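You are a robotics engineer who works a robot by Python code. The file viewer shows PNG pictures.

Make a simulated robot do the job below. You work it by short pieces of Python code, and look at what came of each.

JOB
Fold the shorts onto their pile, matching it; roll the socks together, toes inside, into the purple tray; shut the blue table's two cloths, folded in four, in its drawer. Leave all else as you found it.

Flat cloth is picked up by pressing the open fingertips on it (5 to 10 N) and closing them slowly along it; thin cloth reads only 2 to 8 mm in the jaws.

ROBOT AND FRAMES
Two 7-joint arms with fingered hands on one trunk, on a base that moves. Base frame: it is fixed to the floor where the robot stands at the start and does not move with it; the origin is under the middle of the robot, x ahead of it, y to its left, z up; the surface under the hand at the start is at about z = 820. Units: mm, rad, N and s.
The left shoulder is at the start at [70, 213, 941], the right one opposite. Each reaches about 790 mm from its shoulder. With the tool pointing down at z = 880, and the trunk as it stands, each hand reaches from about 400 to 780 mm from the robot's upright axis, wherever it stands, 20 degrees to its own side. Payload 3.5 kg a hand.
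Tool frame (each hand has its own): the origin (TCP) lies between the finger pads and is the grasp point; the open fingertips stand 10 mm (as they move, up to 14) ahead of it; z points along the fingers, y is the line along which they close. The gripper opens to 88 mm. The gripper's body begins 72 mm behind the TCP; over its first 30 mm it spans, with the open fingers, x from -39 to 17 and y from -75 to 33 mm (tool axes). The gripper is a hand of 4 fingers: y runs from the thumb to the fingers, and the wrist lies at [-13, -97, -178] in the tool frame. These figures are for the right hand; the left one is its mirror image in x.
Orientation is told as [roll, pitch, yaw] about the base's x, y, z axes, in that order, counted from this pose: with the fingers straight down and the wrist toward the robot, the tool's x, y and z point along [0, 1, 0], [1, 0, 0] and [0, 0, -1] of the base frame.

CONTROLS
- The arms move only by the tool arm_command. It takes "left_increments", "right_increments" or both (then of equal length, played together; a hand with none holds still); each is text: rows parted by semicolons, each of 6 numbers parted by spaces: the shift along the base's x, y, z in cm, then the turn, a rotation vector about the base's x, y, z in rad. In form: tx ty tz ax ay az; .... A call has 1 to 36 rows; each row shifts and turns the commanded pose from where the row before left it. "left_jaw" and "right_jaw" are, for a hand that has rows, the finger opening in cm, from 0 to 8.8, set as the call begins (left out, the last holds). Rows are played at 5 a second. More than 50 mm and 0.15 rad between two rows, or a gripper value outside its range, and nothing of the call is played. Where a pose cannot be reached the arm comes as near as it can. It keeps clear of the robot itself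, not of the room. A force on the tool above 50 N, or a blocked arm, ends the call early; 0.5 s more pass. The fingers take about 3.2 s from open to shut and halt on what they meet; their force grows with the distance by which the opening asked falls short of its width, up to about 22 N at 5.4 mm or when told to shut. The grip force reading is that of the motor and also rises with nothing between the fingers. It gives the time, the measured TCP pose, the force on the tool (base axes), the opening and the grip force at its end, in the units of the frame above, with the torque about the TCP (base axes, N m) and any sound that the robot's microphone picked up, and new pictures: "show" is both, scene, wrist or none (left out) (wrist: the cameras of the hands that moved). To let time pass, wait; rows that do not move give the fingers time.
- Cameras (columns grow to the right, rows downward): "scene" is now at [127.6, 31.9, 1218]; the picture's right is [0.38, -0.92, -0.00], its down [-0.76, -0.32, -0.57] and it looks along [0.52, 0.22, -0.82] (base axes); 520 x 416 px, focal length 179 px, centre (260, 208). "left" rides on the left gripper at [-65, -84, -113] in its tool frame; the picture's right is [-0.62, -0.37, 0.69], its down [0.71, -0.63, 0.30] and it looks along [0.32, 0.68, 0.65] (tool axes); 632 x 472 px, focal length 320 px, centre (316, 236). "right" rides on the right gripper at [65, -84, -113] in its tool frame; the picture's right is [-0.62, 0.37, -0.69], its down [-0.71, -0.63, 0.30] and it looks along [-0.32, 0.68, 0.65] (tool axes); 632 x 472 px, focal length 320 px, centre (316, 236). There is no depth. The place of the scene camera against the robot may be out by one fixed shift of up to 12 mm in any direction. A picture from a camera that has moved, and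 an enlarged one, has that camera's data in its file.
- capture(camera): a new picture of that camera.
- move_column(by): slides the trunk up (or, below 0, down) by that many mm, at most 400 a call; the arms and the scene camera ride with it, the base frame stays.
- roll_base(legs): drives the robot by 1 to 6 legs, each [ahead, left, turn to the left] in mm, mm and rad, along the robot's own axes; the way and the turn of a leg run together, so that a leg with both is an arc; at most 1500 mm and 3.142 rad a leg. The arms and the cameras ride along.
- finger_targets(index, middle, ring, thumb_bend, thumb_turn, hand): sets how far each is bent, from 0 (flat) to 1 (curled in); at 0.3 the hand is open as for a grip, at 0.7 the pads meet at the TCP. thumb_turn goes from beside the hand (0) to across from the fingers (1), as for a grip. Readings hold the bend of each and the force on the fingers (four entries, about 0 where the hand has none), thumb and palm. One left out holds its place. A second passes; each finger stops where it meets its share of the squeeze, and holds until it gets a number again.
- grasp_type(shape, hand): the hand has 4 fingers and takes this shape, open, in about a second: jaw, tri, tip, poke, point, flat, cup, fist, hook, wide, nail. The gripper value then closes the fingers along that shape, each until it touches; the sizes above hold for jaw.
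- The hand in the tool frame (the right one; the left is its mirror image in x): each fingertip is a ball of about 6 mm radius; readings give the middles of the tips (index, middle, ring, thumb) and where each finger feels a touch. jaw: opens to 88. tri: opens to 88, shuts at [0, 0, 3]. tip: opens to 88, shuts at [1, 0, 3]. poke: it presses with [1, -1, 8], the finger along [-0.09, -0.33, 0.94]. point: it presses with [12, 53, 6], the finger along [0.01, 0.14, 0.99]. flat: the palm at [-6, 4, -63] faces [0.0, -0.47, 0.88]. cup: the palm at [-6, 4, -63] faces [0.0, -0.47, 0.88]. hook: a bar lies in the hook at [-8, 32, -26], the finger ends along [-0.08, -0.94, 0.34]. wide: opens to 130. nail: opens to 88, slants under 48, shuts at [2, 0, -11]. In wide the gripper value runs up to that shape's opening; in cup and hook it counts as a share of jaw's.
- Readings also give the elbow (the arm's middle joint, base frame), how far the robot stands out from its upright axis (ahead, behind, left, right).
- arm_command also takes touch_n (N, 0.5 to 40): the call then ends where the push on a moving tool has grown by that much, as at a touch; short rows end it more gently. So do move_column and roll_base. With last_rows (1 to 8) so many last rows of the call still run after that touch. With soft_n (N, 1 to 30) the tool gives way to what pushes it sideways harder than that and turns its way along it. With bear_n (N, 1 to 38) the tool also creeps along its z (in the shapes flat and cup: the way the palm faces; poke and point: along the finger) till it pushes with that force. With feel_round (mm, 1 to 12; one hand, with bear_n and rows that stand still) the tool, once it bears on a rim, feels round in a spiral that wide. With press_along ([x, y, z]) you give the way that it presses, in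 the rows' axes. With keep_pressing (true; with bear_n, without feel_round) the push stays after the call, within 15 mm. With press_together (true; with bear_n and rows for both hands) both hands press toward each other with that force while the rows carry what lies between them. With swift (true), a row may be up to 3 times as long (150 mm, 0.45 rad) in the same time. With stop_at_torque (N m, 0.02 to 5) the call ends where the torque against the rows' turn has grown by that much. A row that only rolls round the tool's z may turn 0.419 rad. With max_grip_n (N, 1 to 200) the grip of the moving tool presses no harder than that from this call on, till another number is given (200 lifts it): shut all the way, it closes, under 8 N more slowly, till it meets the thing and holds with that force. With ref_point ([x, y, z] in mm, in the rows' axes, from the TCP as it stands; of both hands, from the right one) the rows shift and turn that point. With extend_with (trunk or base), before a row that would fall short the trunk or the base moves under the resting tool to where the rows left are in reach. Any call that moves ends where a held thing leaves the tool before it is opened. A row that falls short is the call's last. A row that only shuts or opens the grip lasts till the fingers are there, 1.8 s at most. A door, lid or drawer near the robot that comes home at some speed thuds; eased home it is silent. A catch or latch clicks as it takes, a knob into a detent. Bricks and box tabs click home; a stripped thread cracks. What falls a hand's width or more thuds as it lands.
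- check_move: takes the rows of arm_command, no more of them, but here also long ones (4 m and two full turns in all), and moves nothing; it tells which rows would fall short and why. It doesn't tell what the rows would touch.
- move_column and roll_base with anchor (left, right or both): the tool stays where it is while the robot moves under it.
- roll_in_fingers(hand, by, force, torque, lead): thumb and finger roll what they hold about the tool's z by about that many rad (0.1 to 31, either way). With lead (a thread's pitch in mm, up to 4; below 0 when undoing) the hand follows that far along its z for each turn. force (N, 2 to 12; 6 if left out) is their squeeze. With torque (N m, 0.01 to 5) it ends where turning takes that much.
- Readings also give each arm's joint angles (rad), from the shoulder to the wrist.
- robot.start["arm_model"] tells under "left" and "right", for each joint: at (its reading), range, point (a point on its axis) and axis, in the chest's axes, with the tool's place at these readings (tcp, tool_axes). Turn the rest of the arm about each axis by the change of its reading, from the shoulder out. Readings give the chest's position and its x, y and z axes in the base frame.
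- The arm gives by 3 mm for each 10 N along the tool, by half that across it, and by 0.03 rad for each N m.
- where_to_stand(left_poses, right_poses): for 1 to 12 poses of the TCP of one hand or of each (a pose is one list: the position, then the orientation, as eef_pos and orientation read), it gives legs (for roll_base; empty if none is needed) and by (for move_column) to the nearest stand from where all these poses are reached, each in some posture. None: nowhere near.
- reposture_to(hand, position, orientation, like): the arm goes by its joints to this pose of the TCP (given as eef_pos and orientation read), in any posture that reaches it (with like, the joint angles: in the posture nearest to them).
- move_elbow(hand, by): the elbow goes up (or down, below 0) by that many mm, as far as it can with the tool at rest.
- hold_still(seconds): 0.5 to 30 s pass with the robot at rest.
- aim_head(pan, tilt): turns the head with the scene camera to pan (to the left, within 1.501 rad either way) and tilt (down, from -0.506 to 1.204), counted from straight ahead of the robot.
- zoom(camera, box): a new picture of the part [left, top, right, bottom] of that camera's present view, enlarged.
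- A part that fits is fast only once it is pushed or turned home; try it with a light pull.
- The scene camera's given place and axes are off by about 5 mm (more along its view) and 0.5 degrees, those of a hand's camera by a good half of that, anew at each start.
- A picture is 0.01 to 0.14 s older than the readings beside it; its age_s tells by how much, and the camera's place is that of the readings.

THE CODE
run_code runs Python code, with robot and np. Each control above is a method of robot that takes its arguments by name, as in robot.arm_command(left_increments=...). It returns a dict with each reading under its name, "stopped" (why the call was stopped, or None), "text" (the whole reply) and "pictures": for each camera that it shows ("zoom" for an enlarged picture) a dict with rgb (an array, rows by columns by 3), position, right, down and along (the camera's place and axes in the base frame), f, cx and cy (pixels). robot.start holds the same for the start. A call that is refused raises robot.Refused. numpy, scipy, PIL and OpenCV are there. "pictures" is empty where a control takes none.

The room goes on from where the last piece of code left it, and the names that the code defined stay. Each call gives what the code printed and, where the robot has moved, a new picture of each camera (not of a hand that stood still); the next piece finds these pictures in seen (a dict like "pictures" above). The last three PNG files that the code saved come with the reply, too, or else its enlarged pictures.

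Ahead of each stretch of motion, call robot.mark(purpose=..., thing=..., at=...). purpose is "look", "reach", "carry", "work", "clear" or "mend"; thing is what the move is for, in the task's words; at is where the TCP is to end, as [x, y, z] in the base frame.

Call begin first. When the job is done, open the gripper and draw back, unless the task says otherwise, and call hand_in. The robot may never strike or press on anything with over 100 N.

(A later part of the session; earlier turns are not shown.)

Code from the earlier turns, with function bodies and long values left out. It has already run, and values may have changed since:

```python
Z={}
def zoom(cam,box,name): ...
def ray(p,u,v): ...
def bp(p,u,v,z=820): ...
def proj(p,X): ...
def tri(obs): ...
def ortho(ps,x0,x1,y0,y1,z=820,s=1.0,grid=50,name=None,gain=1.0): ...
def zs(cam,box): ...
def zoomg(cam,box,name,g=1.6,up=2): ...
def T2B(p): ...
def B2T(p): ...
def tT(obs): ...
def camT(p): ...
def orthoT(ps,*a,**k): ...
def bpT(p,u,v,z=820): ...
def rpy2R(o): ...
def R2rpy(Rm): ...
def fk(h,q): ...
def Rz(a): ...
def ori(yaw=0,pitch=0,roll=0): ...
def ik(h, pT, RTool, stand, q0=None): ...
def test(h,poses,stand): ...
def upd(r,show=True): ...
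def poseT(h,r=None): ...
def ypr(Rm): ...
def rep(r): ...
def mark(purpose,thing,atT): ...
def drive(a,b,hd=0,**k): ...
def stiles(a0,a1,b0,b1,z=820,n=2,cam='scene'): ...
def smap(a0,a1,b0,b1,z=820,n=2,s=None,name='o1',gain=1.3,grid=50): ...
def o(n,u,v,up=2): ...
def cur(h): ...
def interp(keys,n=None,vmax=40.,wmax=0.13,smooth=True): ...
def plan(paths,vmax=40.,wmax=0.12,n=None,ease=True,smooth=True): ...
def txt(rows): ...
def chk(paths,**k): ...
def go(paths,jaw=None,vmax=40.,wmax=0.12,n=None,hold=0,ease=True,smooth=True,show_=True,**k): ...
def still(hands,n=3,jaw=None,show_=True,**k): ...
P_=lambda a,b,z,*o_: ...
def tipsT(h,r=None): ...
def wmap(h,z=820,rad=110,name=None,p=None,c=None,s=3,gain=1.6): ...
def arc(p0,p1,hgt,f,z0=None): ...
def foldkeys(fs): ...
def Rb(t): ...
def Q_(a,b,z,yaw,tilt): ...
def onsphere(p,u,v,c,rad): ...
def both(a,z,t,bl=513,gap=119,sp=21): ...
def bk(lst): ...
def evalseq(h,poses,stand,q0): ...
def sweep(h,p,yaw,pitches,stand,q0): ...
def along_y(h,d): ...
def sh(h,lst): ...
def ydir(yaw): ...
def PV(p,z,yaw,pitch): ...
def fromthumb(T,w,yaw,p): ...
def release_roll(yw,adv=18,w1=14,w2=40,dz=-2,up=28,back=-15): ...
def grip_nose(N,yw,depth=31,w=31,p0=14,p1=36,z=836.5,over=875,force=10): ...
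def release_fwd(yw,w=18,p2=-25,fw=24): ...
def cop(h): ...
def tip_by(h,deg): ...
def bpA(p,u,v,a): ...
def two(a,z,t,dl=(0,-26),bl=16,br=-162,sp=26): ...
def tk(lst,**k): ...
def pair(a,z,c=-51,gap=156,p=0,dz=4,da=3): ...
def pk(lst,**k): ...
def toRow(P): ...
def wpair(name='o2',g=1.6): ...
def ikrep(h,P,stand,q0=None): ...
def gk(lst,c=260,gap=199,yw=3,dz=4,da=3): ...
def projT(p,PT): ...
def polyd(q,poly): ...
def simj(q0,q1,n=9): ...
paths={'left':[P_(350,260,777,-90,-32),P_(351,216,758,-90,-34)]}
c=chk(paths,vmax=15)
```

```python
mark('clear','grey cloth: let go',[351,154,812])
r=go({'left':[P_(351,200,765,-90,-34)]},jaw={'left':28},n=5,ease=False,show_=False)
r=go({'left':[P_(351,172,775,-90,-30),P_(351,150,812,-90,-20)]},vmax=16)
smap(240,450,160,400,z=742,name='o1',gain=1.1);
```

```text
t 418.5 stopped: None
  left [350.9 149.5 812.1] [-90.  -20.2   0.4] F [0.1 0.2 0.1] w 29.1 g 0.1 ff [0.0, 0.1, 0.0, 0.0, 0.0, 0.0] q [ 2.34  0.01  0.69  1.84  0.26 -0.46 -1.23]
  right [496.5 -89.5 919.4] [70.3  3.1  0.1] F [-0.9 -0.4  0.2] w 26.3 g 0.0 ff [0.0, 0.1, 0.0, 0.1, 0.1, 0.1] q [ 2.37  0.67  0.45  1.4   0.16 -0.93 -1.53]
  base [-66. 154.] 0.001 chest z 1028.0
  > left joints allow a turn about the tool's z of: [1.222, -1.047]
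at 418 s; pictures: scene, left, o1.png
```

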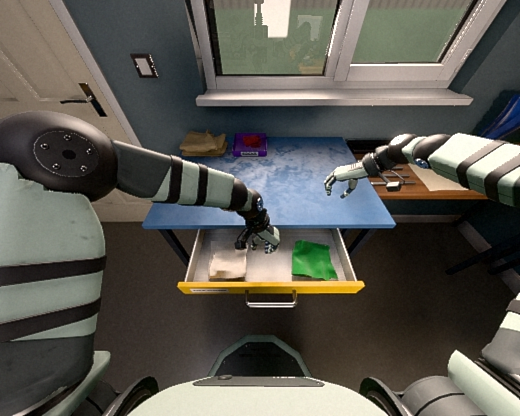

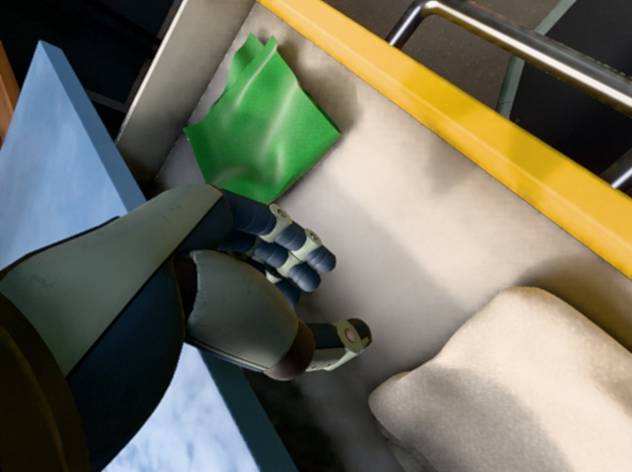

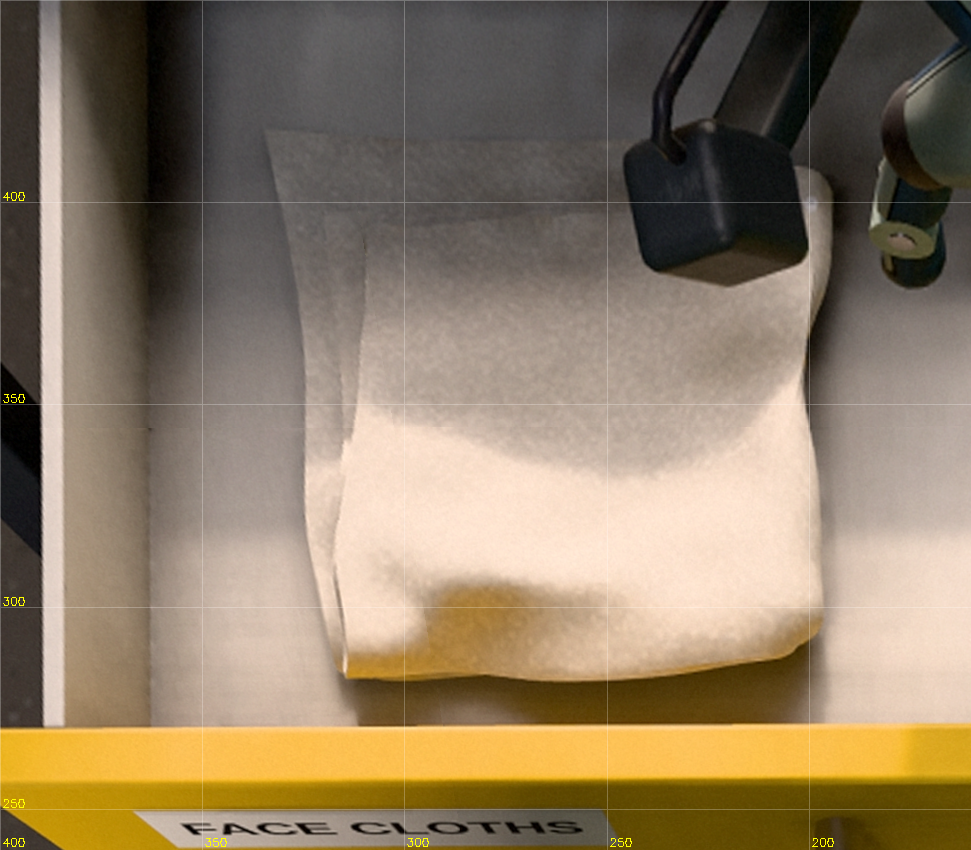

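```python
zoomg('scene',[176,120,276,170],'o1',g=1.7,up=2)
zoomg('scene',[200,238,260,290],'o2',g=1.0,up=1.6)
zoomg('left',[350,260,632,472],'o3',g=1.0,up=1.4)
c=chk({'left':[P_(335,140,845,-90,-10),P_(200,125,840,-90,0),P_(160,123,800,-90,0),P_(160,123,752,-90,0),P_(360,123,752,-90,0)]})
```

```text
15 rows: left hand would fall short: row 7, 8 (row 7: joint 4 at its end (1 is at the shoulder); short by 11.0 mm and 0.0 rad; another posture of the arm reaches the last pose; with extend_with the robot looks for a place from which the rows are in reach)
left fingertips at the last pose, as now bent (base frame): [[337.0, 152.0, 749.0], [351.0, 153.0, 748.0], [365.0, 155.0, 751.0], [336.0, 193.0, 749.0]]
at 418 s; pictures: scene, o1.png, o2.png, o3.png
```

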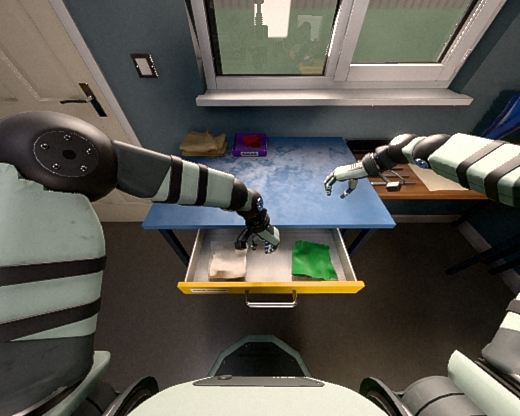

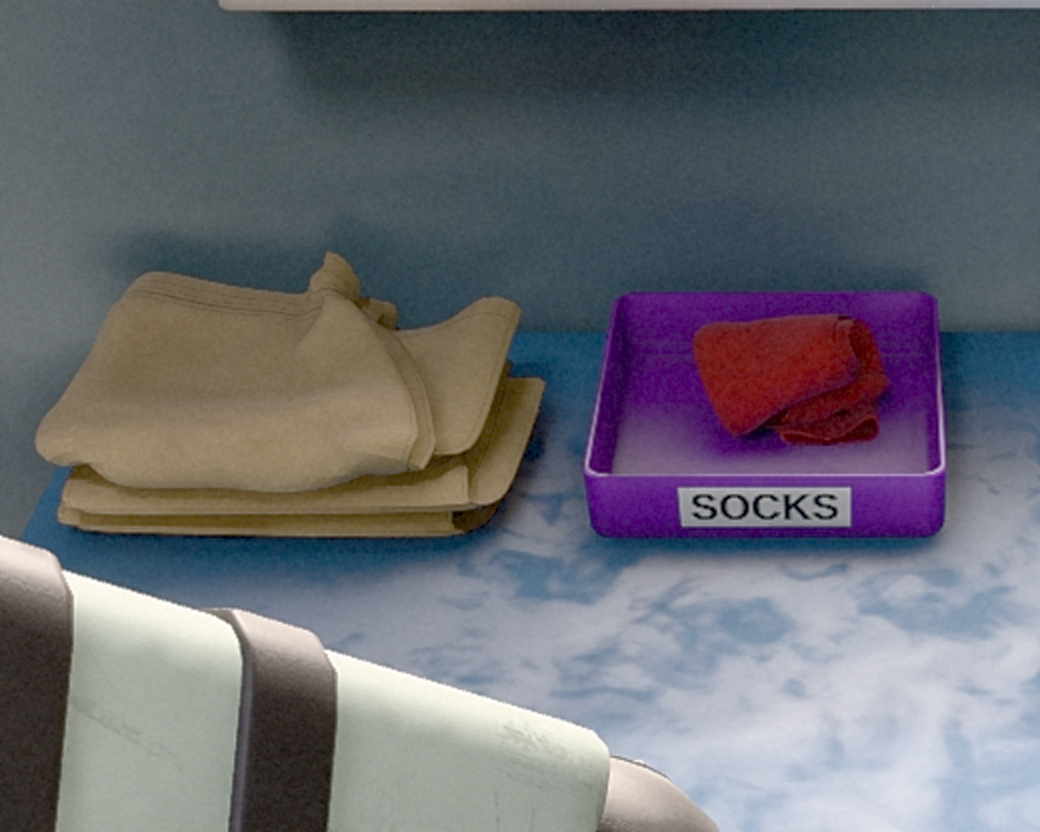

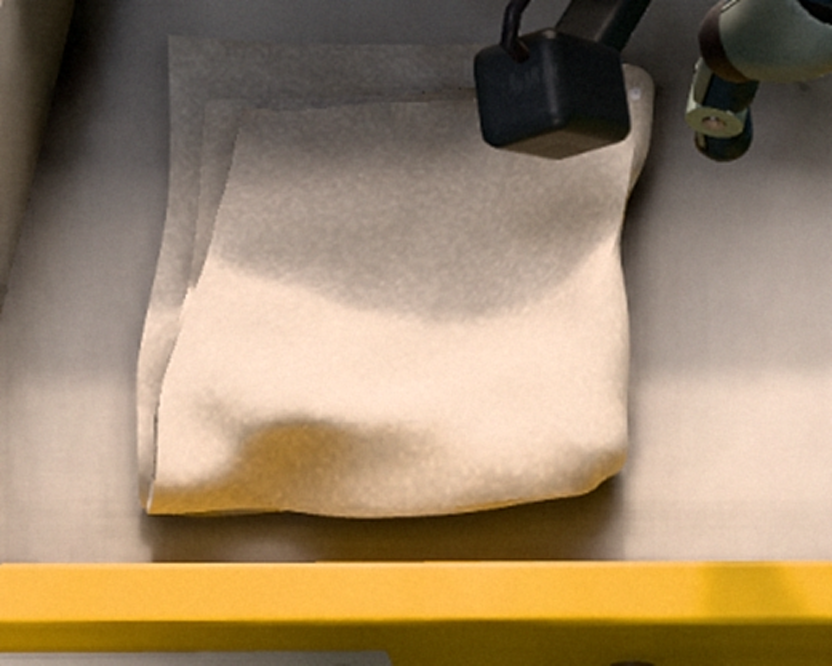

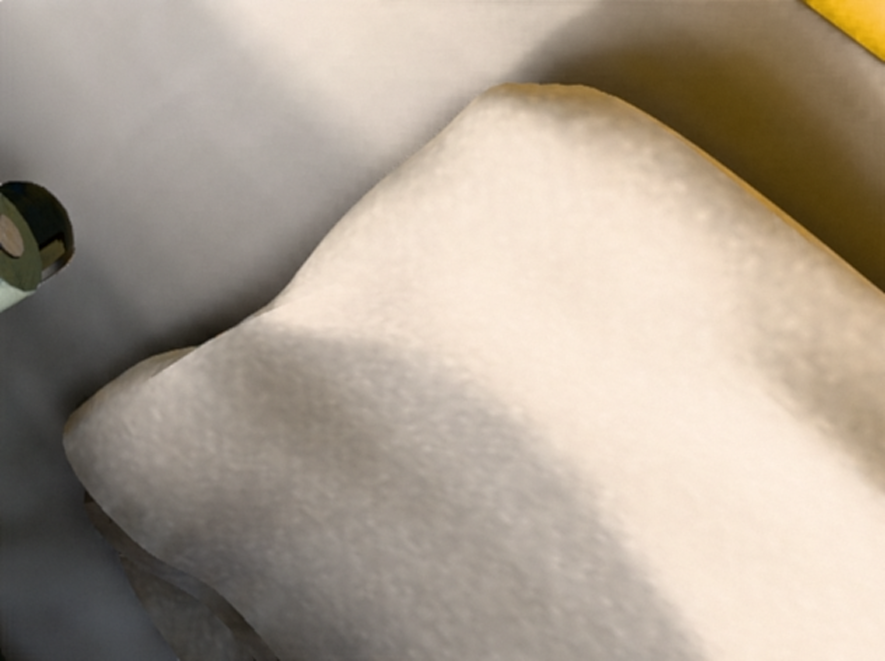

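```python
print(tT([(Z['o2'],624/1.6,470/1.6),(Z['o3'],490/1.4,92/1.4)]))
print(tT([(Z['o2'],645/1.6,68/1.6),(Z['o3'],66/1.4,440/1.4)]))
zoomg('scene',[240,285,305,320],'o1',g=1.4,up=1.4)
print('bar',bpT(Z['o1'],260,262,760))
for b_ in (95,80):
    c=chk({'left':[P_(335,135,845,-90,-10),P_(205,b_+5,835,-90,0),P_(162,b_,790,-90,0),P_(162,b_,754,-90,0),P_(365,b_,754,-90,0)]})
```

```text
(array([301.4, 198.7, 721. ]), [array([ 0.3, -0.1]), array([0.2, 0.2])])
(array([396.4, 196.4, 763.5]), [array([-1.8, -2.3]), array([ 0.8, -5.3])])
bar [191.44087385 118.1668905  760.        ]
14 rows: every row is in reach
left fingertips at the last pose, as now bent (base frame): [[346.0, 125.0, 751.0], [360.0, 126.0, 750.0], [374.0, 128.0, 753.0], [345.0, 166.0, 751.0]]
15 rows: every row is in reach
left fingertips at the last pose, as now bent (base frame): [[348.0, 110.0, 751.0], [361.0, 112.0, 750.0], [375.0, 114.0, 753.0], [347.0, 151.0, 751.0]]
at 418 s; pictures: scene, o1.png
```

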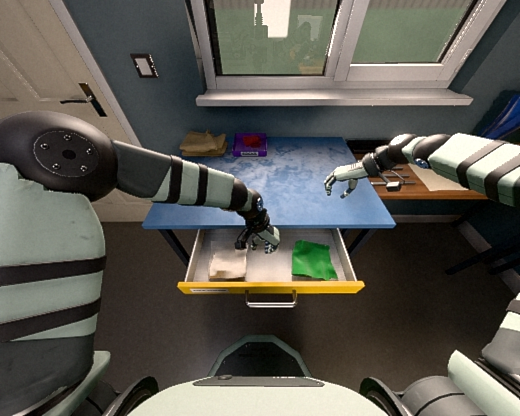

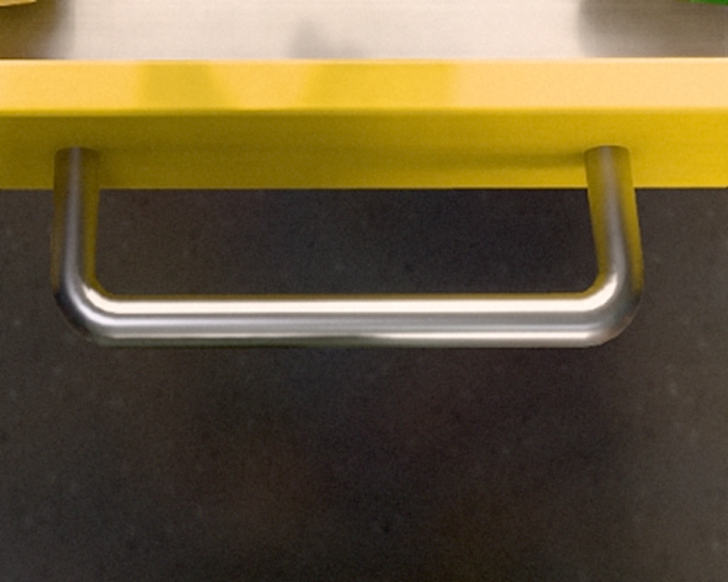

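```python
p1={'left':[P_(335,135,845,-90,-10),P_(205,104,835,-90,0),P_(159,100,788,-90,0),P_(159,100,748,-90,0)]}
c=chk(p1,vmax=32)
if 'every row is in reach' in c['text']:
    mark('reach','drawer handle',[159,100,748])
    r=go(p1,vmax=32)
    if not r['stopped']:
        p2={'left':[P_(200,108,748,-90,0),P_(270,122,748,-90,0)]}
        c=chk(p2,vmax=16)
        if 'every row is in reach' in c['text']:
            mark('work','drawer: push shut',[370,122,748])
            r=go(p2,vmax=16)
    zoomg('scene',[170,200,370,330],'o1',g=1.4,up=2)
```

```text
11 rows: every row is in reach
left fingertips at the last pose, as now bent (base frame): [[141.0, 101.0, 745.0], [155.0, 103.0, 744.0], [169.0, 105.0, 747.0], [140.0, 142.0, 745.0]]
t 421.0 stopped: None
  left [158.3 101.  747.4] [-90.1   0.3  -0.2] F [-0.1  0.3  0.3] w 29.1 g 0.1 ff [0.0, 0.0, 0.0, 0.1, 0.0, 0.0] q [ 2.1   0.01  0.79  2.44  0.07  0.45 -1.18]
  right [496.5 -89.3 919.3] [70.3  3.1  0.1] F [-0.9  0.   0.2] w 26.3 g 0.1 ff [0.0, 0.0, 0.0, 0.1, 0.0, 0.0] q [ 2.37  0.67  0.45  1.4   0.16 -0.93 -1.53]
  base [-66. 154.] 0.001 chest z 1028.1
  > left joints allow a turn about the tool's z of: [1.571, 0.0]
8 rows: every row is in reach
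left fingertips at the last pose, as now bent (base frame): [[249.0, 137.0, 745.0], [263.0, 139.0, 745.0], [277.0, 141.0, 748.0], [248.0, 179.0, 746.0]]
t 423.0 stopped: None
  left [269.2 121.5 748.2] [-90.1  -0.3  -0.1] F [-2.4 -1.   0.7] w 29.4 g 0.1 ff [0.1, 0.1, 2.5, 0.1, 0.0, 0.1] q [ 2.12  0.17  0.66  2.16  0.01  0.05 -1.37]
  right [496.3 -89.4 919.4] [70.3  3.1  0.1] F [-1.   0.1  0.6] w 26.3 g 0.0 ff [0.0, 0.1, 0.1, 0.0, 0.0, 0.1] q [ 2.37  0.67  0.45  1.4   0.16 -0.93 -1.53]
  base [-65. 154.] 0.001 chest z 1028.1
  > left joints allow a turn about the tool's z of: [1.571, -1.047]
at 423 s; pictures: scene, left, o1.png
```

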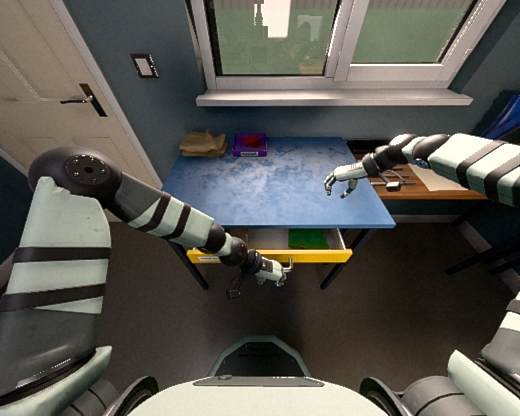

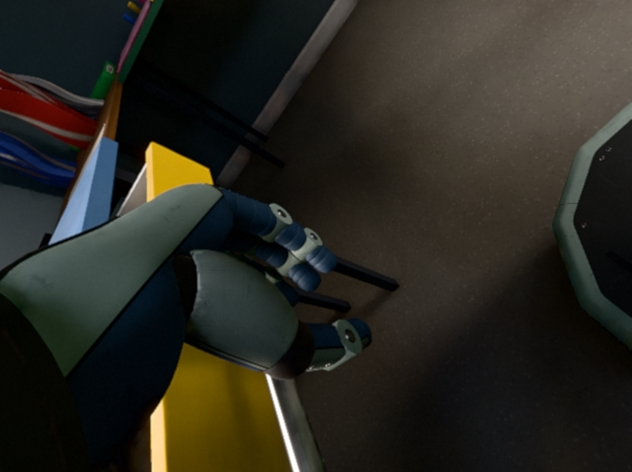

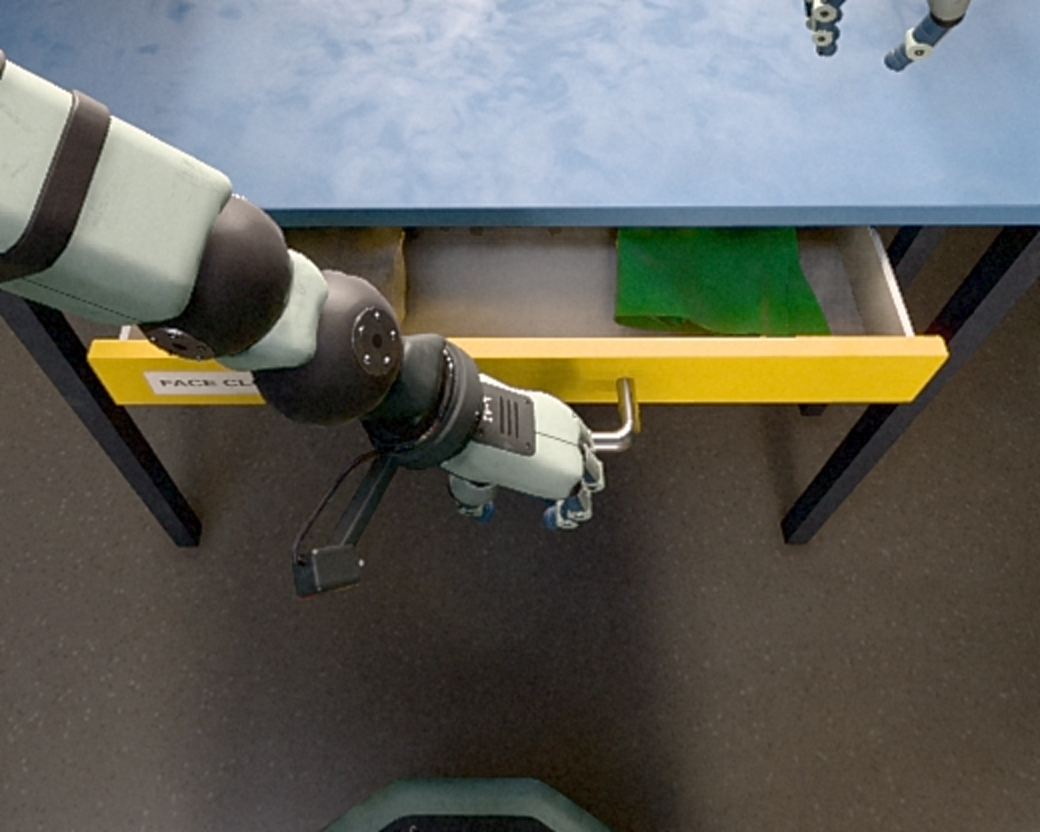

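```python
r=go({'left':[P_(352,122,748,-90,0)]},vmax=16,show_=False)
if not r['stopped']:
    r=go({'left':[P_(382,122,748,-90,0)]},n=10,ease=False,touch_n=5)
else: rep(r)
zoomg('scene',[170,200,370,300],'o1',g=1.4,up=2);
```

```text
t 427.3 stopped: stopped in row 10 (left hand): the force on the tool changed by as much as was asked; the commanded pose now lies on the row's line, as far along as the tool got
  left [374.1 122.4 748.3] [-90.5  -0.   -0.3] F [-3.8 -0.5 -0.5] w 29.4 g 0.1 ff [0.0, 0.0, 4.1, 0.0, 0.0, 0.1] q [ 2.03  0.16  0.64  1.75 -0.01 -0.29 -1.43]
  right [496.2 -89.3 919.5] [70.4  3.1  0.1] F [-0.6 -0.1  0.8] w 26.3 g 0.1 ff [0.0, 0.1, 0.1, 0.0, 0.0, 0.0] q [ 2.37  0.67  0.45  1.4   0.16 -0.93 -1.53]
  base [-66. 154.] 0.001 chest z 1028.0
  > left joints allow a turn about the tool's z of: [1.745, -2.094]
  > stopped in row 10 (left hand): the force on the tool changed by as much as was asked; the commanded pose now lies on the row's line, as far along as the tool got
at 427 s; pictures: scene, left, o1.png
```

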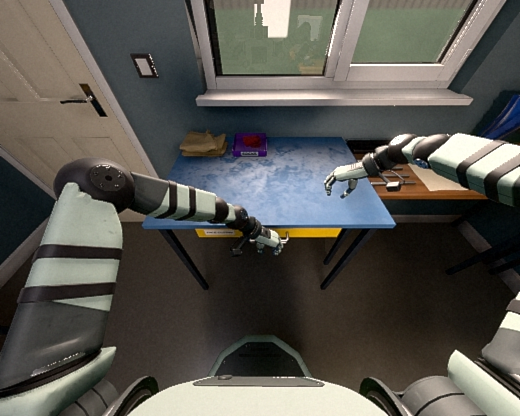

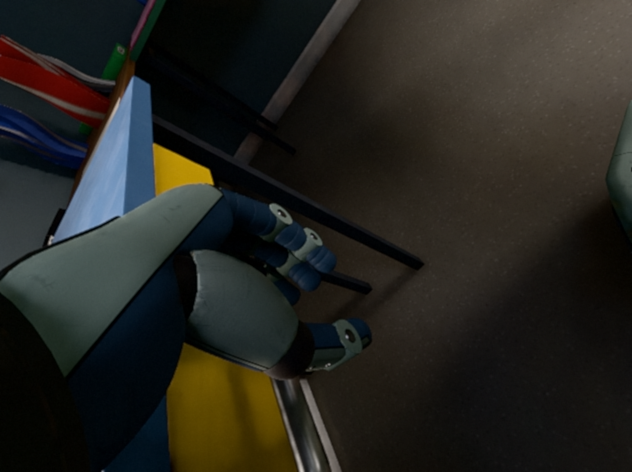

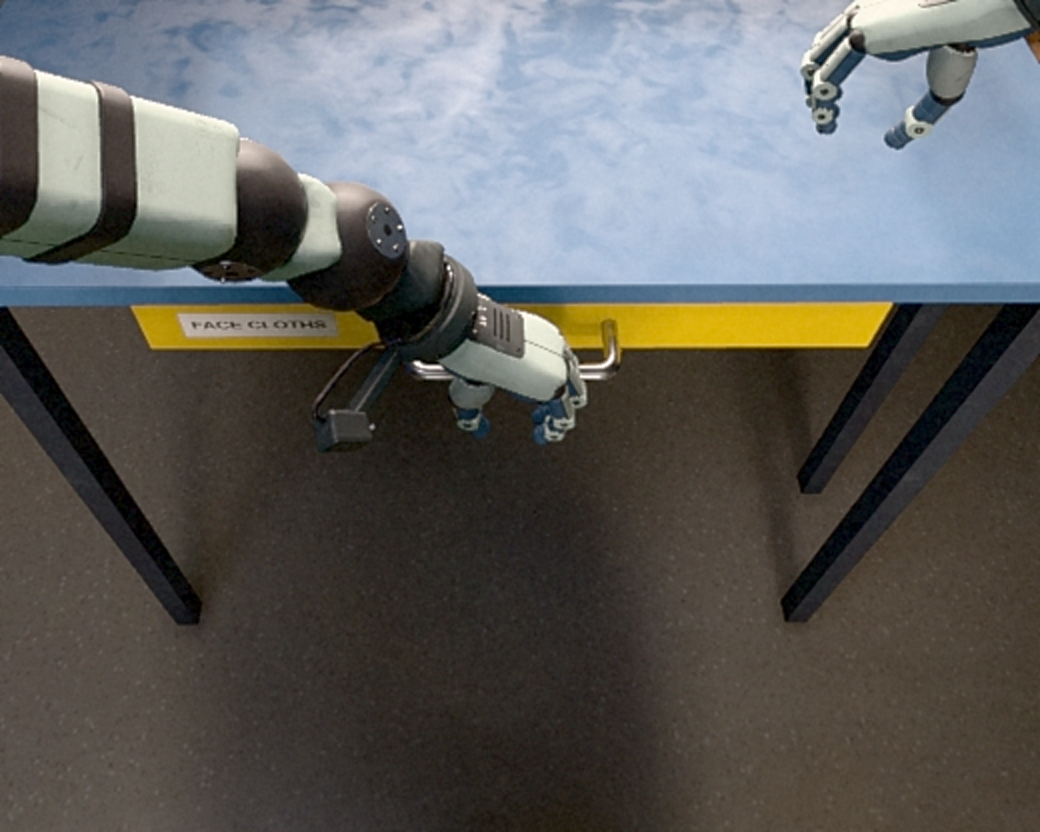

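```python
p=zoomg('scene',[270,222,320,252],'o1',g=1.4,up=1.5)
zoomg('scene',[178,126,232,162],'o2',g=1.9,up=2)
zoomg('scene',[228,128,274,162],'o3',g=1.9,up=2);
```

```text
at 427 s; pictures: o1.png, o2.png, o3.png
```

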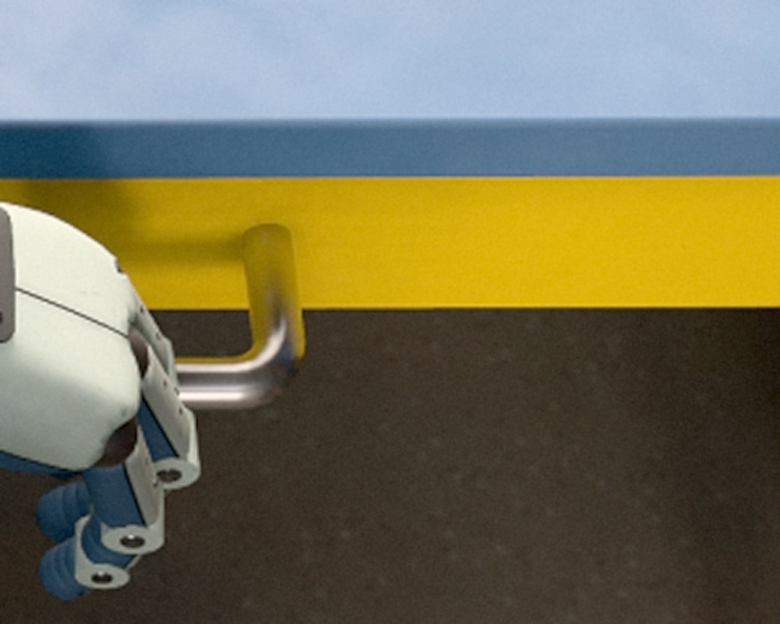

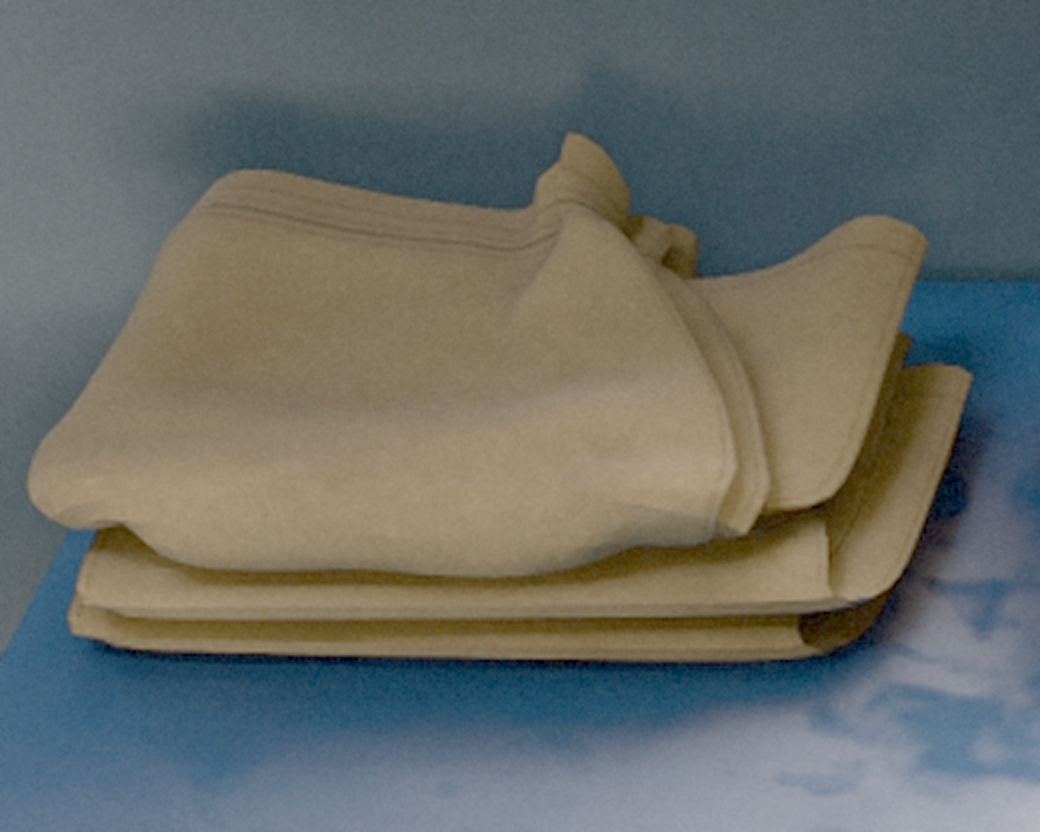

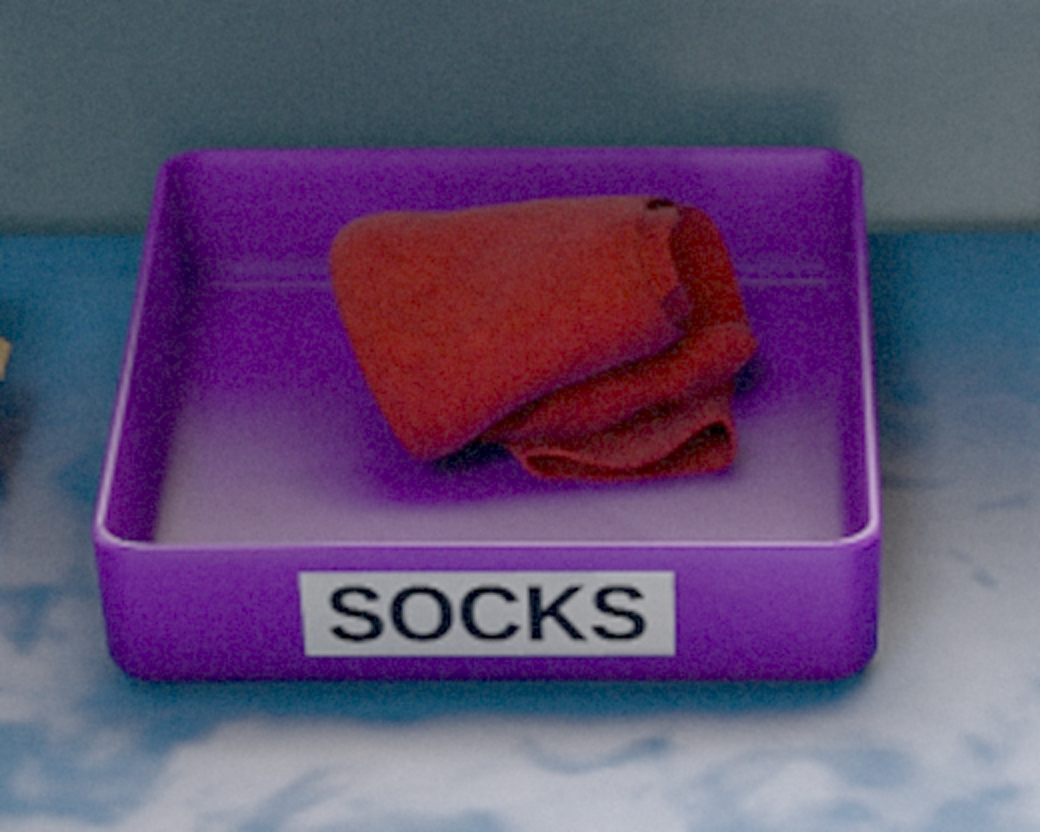

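```python
p=Z['o1']
print('bar',np.round(bpT(p,210/1.5,383/1.5,760),1),'root',np.round(bpT(p,266/1.5,237/1.5,761),1),'front bottom',np.round(bpT(p,500/1.5,308/1.5,731),1),'edge',np.round(bpT(p,500/1.5,119/1.5,820),1))
Z['pileS']=Z['o2']
zoomg('right',[405,85,505,215],'o1',g=1.9,up=2);
```

```text
bar [404.4  70.1 760. ] root [443.1  53.7 761. ] front bottom [442.5  -6.7 731. ] edge [434.8  10.2 820. ]
at 427 s; pictures: o1.png
```

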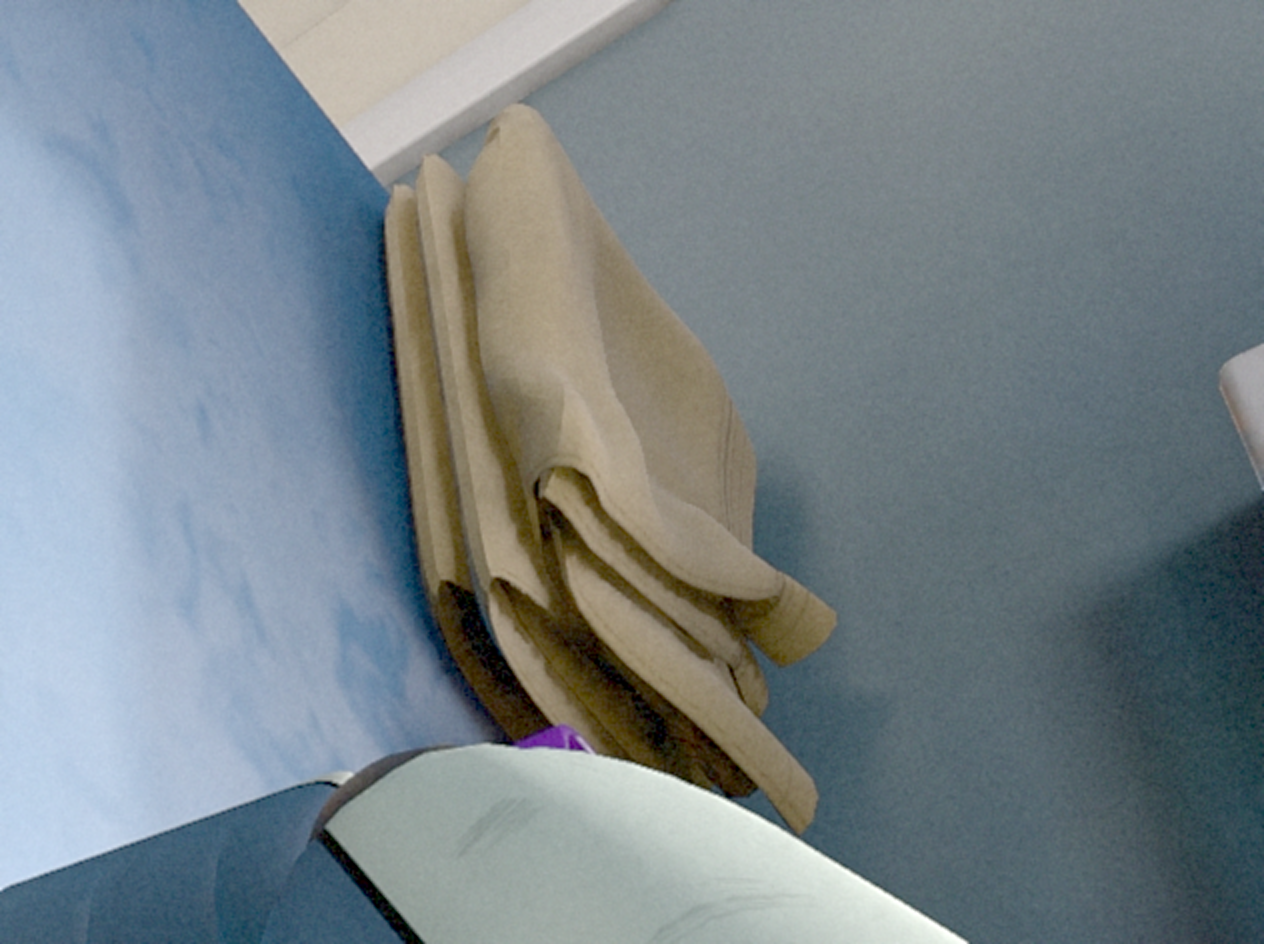

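```python
S_=Z['pileS']; W_=Z['o1']
pts=dict(tab=((572,134),(835,622)),hem=((926,238),(800,833)),nearR=((735,470),(560,470)),nearL=((30,480),(522,104)),pileNR=((826,520),(497,578)),pileNL=((80,600),(428,155)),inner=((695,235),(765,700)))
for k,(a,b) in pts.items():
    P,e=tT([(S_,a[0]/2,a[1]/2),(W_,b[0]/2,b[1]/2)]); print(k,np.round(P),np.round(np.abs(e).max(),1))
for nm,(u,v),zz in (('pile hem',(970,372),838),('pile waist',(905,337),848),('waistL',(245,172),880)):
    print(nm,np.round(bpT(S_,u/2,v/2,zz)))
```

```text
tab [994. 423. 893.] 13.7
hem [970. 327. 876.] 12.5
nearR [835. 357. 880.] 3.0
nearL [838. 526. 883.] 15.4
pileNR [847. 341. 857.] 2.1
pileNL [832. 522. 854.] 15.7
inner [981. 392. 872.] 13.5
pile hem [956. 321. 838.]
pile waist [957. 337. 848.]
waistL [985. 514. 880.]
at 427 s; pictures: none, as the robot has not moved
```

```python
paths={'left':[P_(345,123,752,-90,0),P_(315,215,860,-80,0)],'right':[P_(470,-92,922,70,3),P_(365,-110,925,65,3)]}
c=chk(paths,vmax=30)
if 'every row is in reach' in c['text']:
    mark('clear','drawer handle',[315,215,860])
    r=go(paths,vmax=30,jaw={'left':80,'right':80},hold=1)
    zoomg('scene',[130,110,410,300],'o1',g=1.4,up=2.2)
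    p=zoomg('scene',[245,222,315,262],'o2',g=1.4,up=1.5)
```

```text
7 rows: every row is in reach
left fingertips at the last pose, as now bent (base frame): [[286.0, 236.0, 857.0], [299.0, 240.0, 857.0], [312.0, 245.0, 860.0], [277.0, 276.0, 858.0]]
right fingertips at the last pose, as now bent (base frame): [[379.0, -37.0, 923.0], [392.0, -41.0, 922.0], [405.0, -46.0, 926.0], [371.0, -78.0, 921.0]]
t 429.8 stopped: None
  left [316.1 215.2 859.7] [-79.    0.3   0.2] F [ 0.2 -0.  -0.2] w 80.9 g 0.0 ff [0.0, 0.0, 0.0, 0.0, 0.0, 0.0] q [ 2.52  0.52  0.55  2.25  0.1  -0.25 -1.28]
  right [ 366.1 -109.5  925.8] [64.9  3.2 -0.1] F [-1.   0.   0.4] w 79.0 g 0.0 ff [0.0, 0.0, 0.0, 0.0, 0.0, 0.1] q [ 2.94  0.95  0.16  2.    0.38 -0.7  -1.57]
  base [-66. 154.] 0.001 chest z 1027.8
  > left joints allow a turn about the tool's z of: [2.094, -1.92]
  > right joints allow a turn about the tool's z of: [4.712, -2.443]
at 430 s; pictures: scene, right, left, o1.png, o2.png
```

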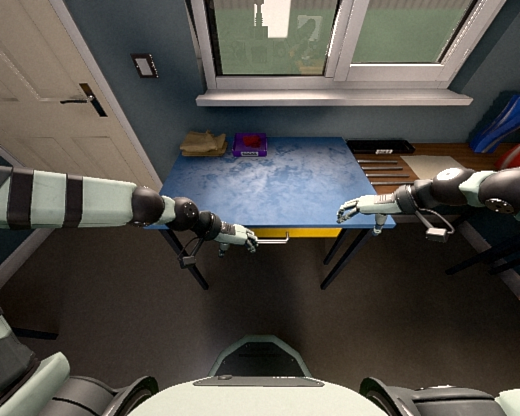

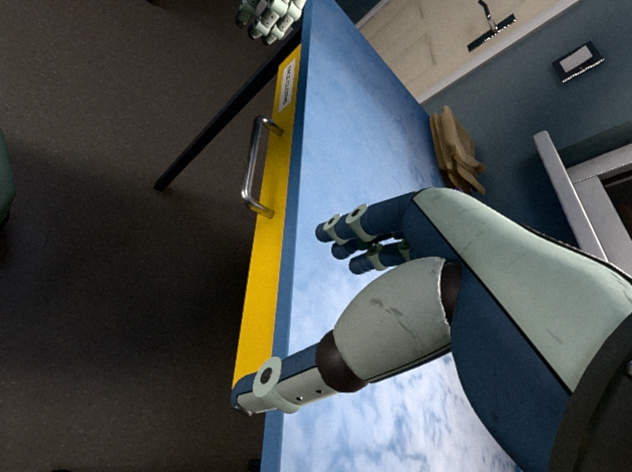

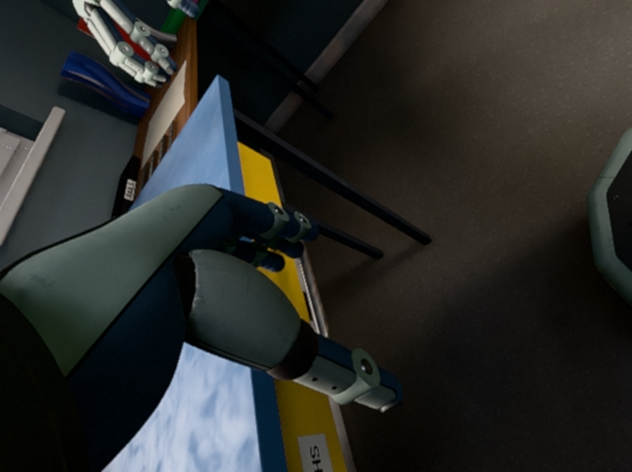

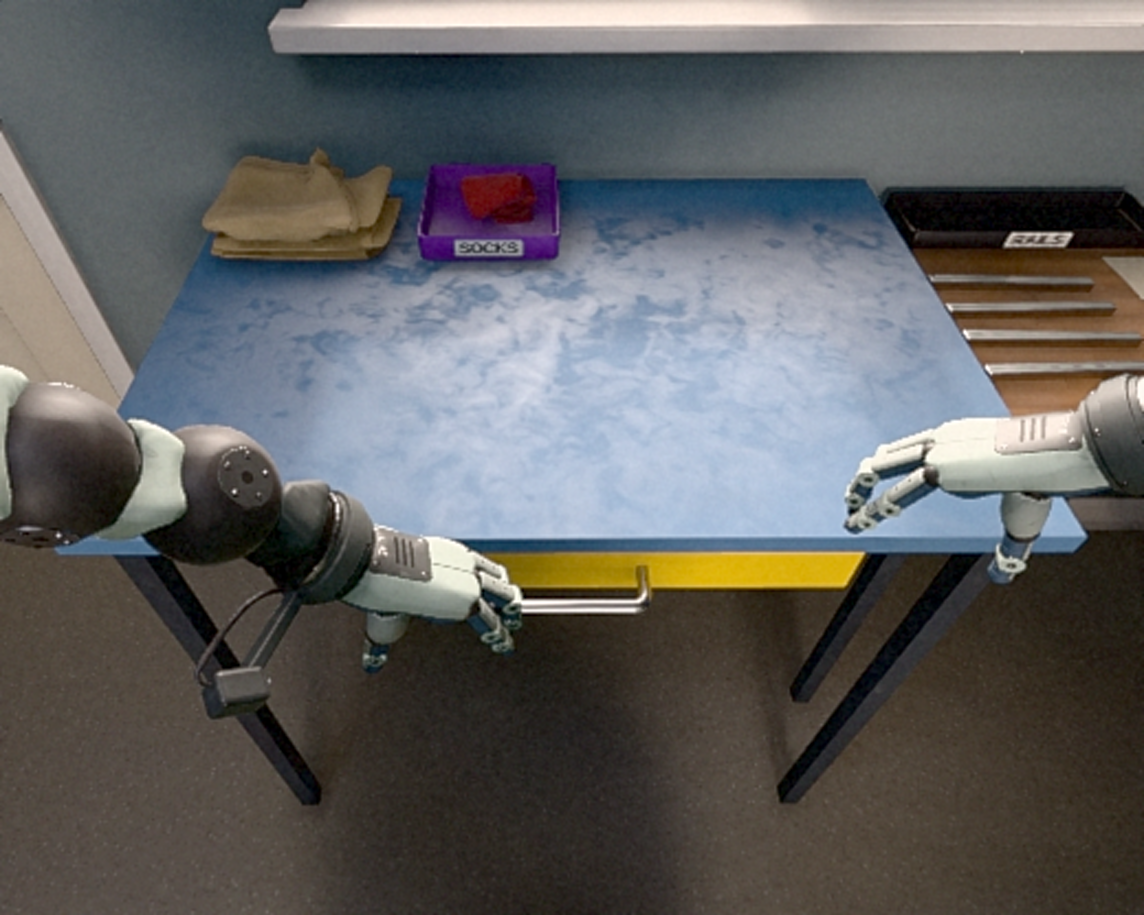

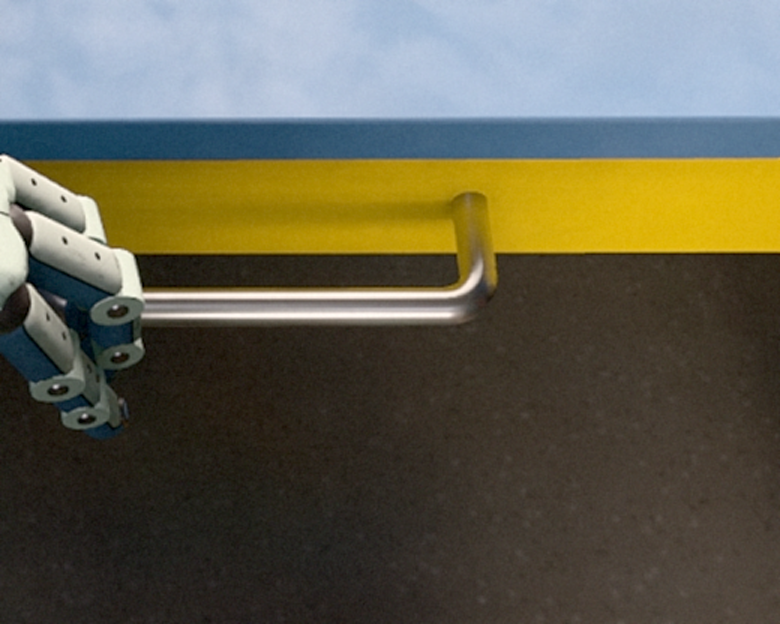

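```python
p=Z['o2']
print('bar',np.round(bpT(p,320/1.5,307/1.5,760),1),'front bottom',np.round(bpT(p,620/1.5,253/1.5,731),1),'edge',np.round(bpT(p,620/1.5,118/1.5,820),1))
```

```text
bar [403.9 104.9 760. ] front bottom [442.4  -1.  731. ] edge [434.6  15.3 820. ]
at 430 s; pictures: none, as the robot has not moved
```

Request:
hand_in()

```text
Handed in.
```

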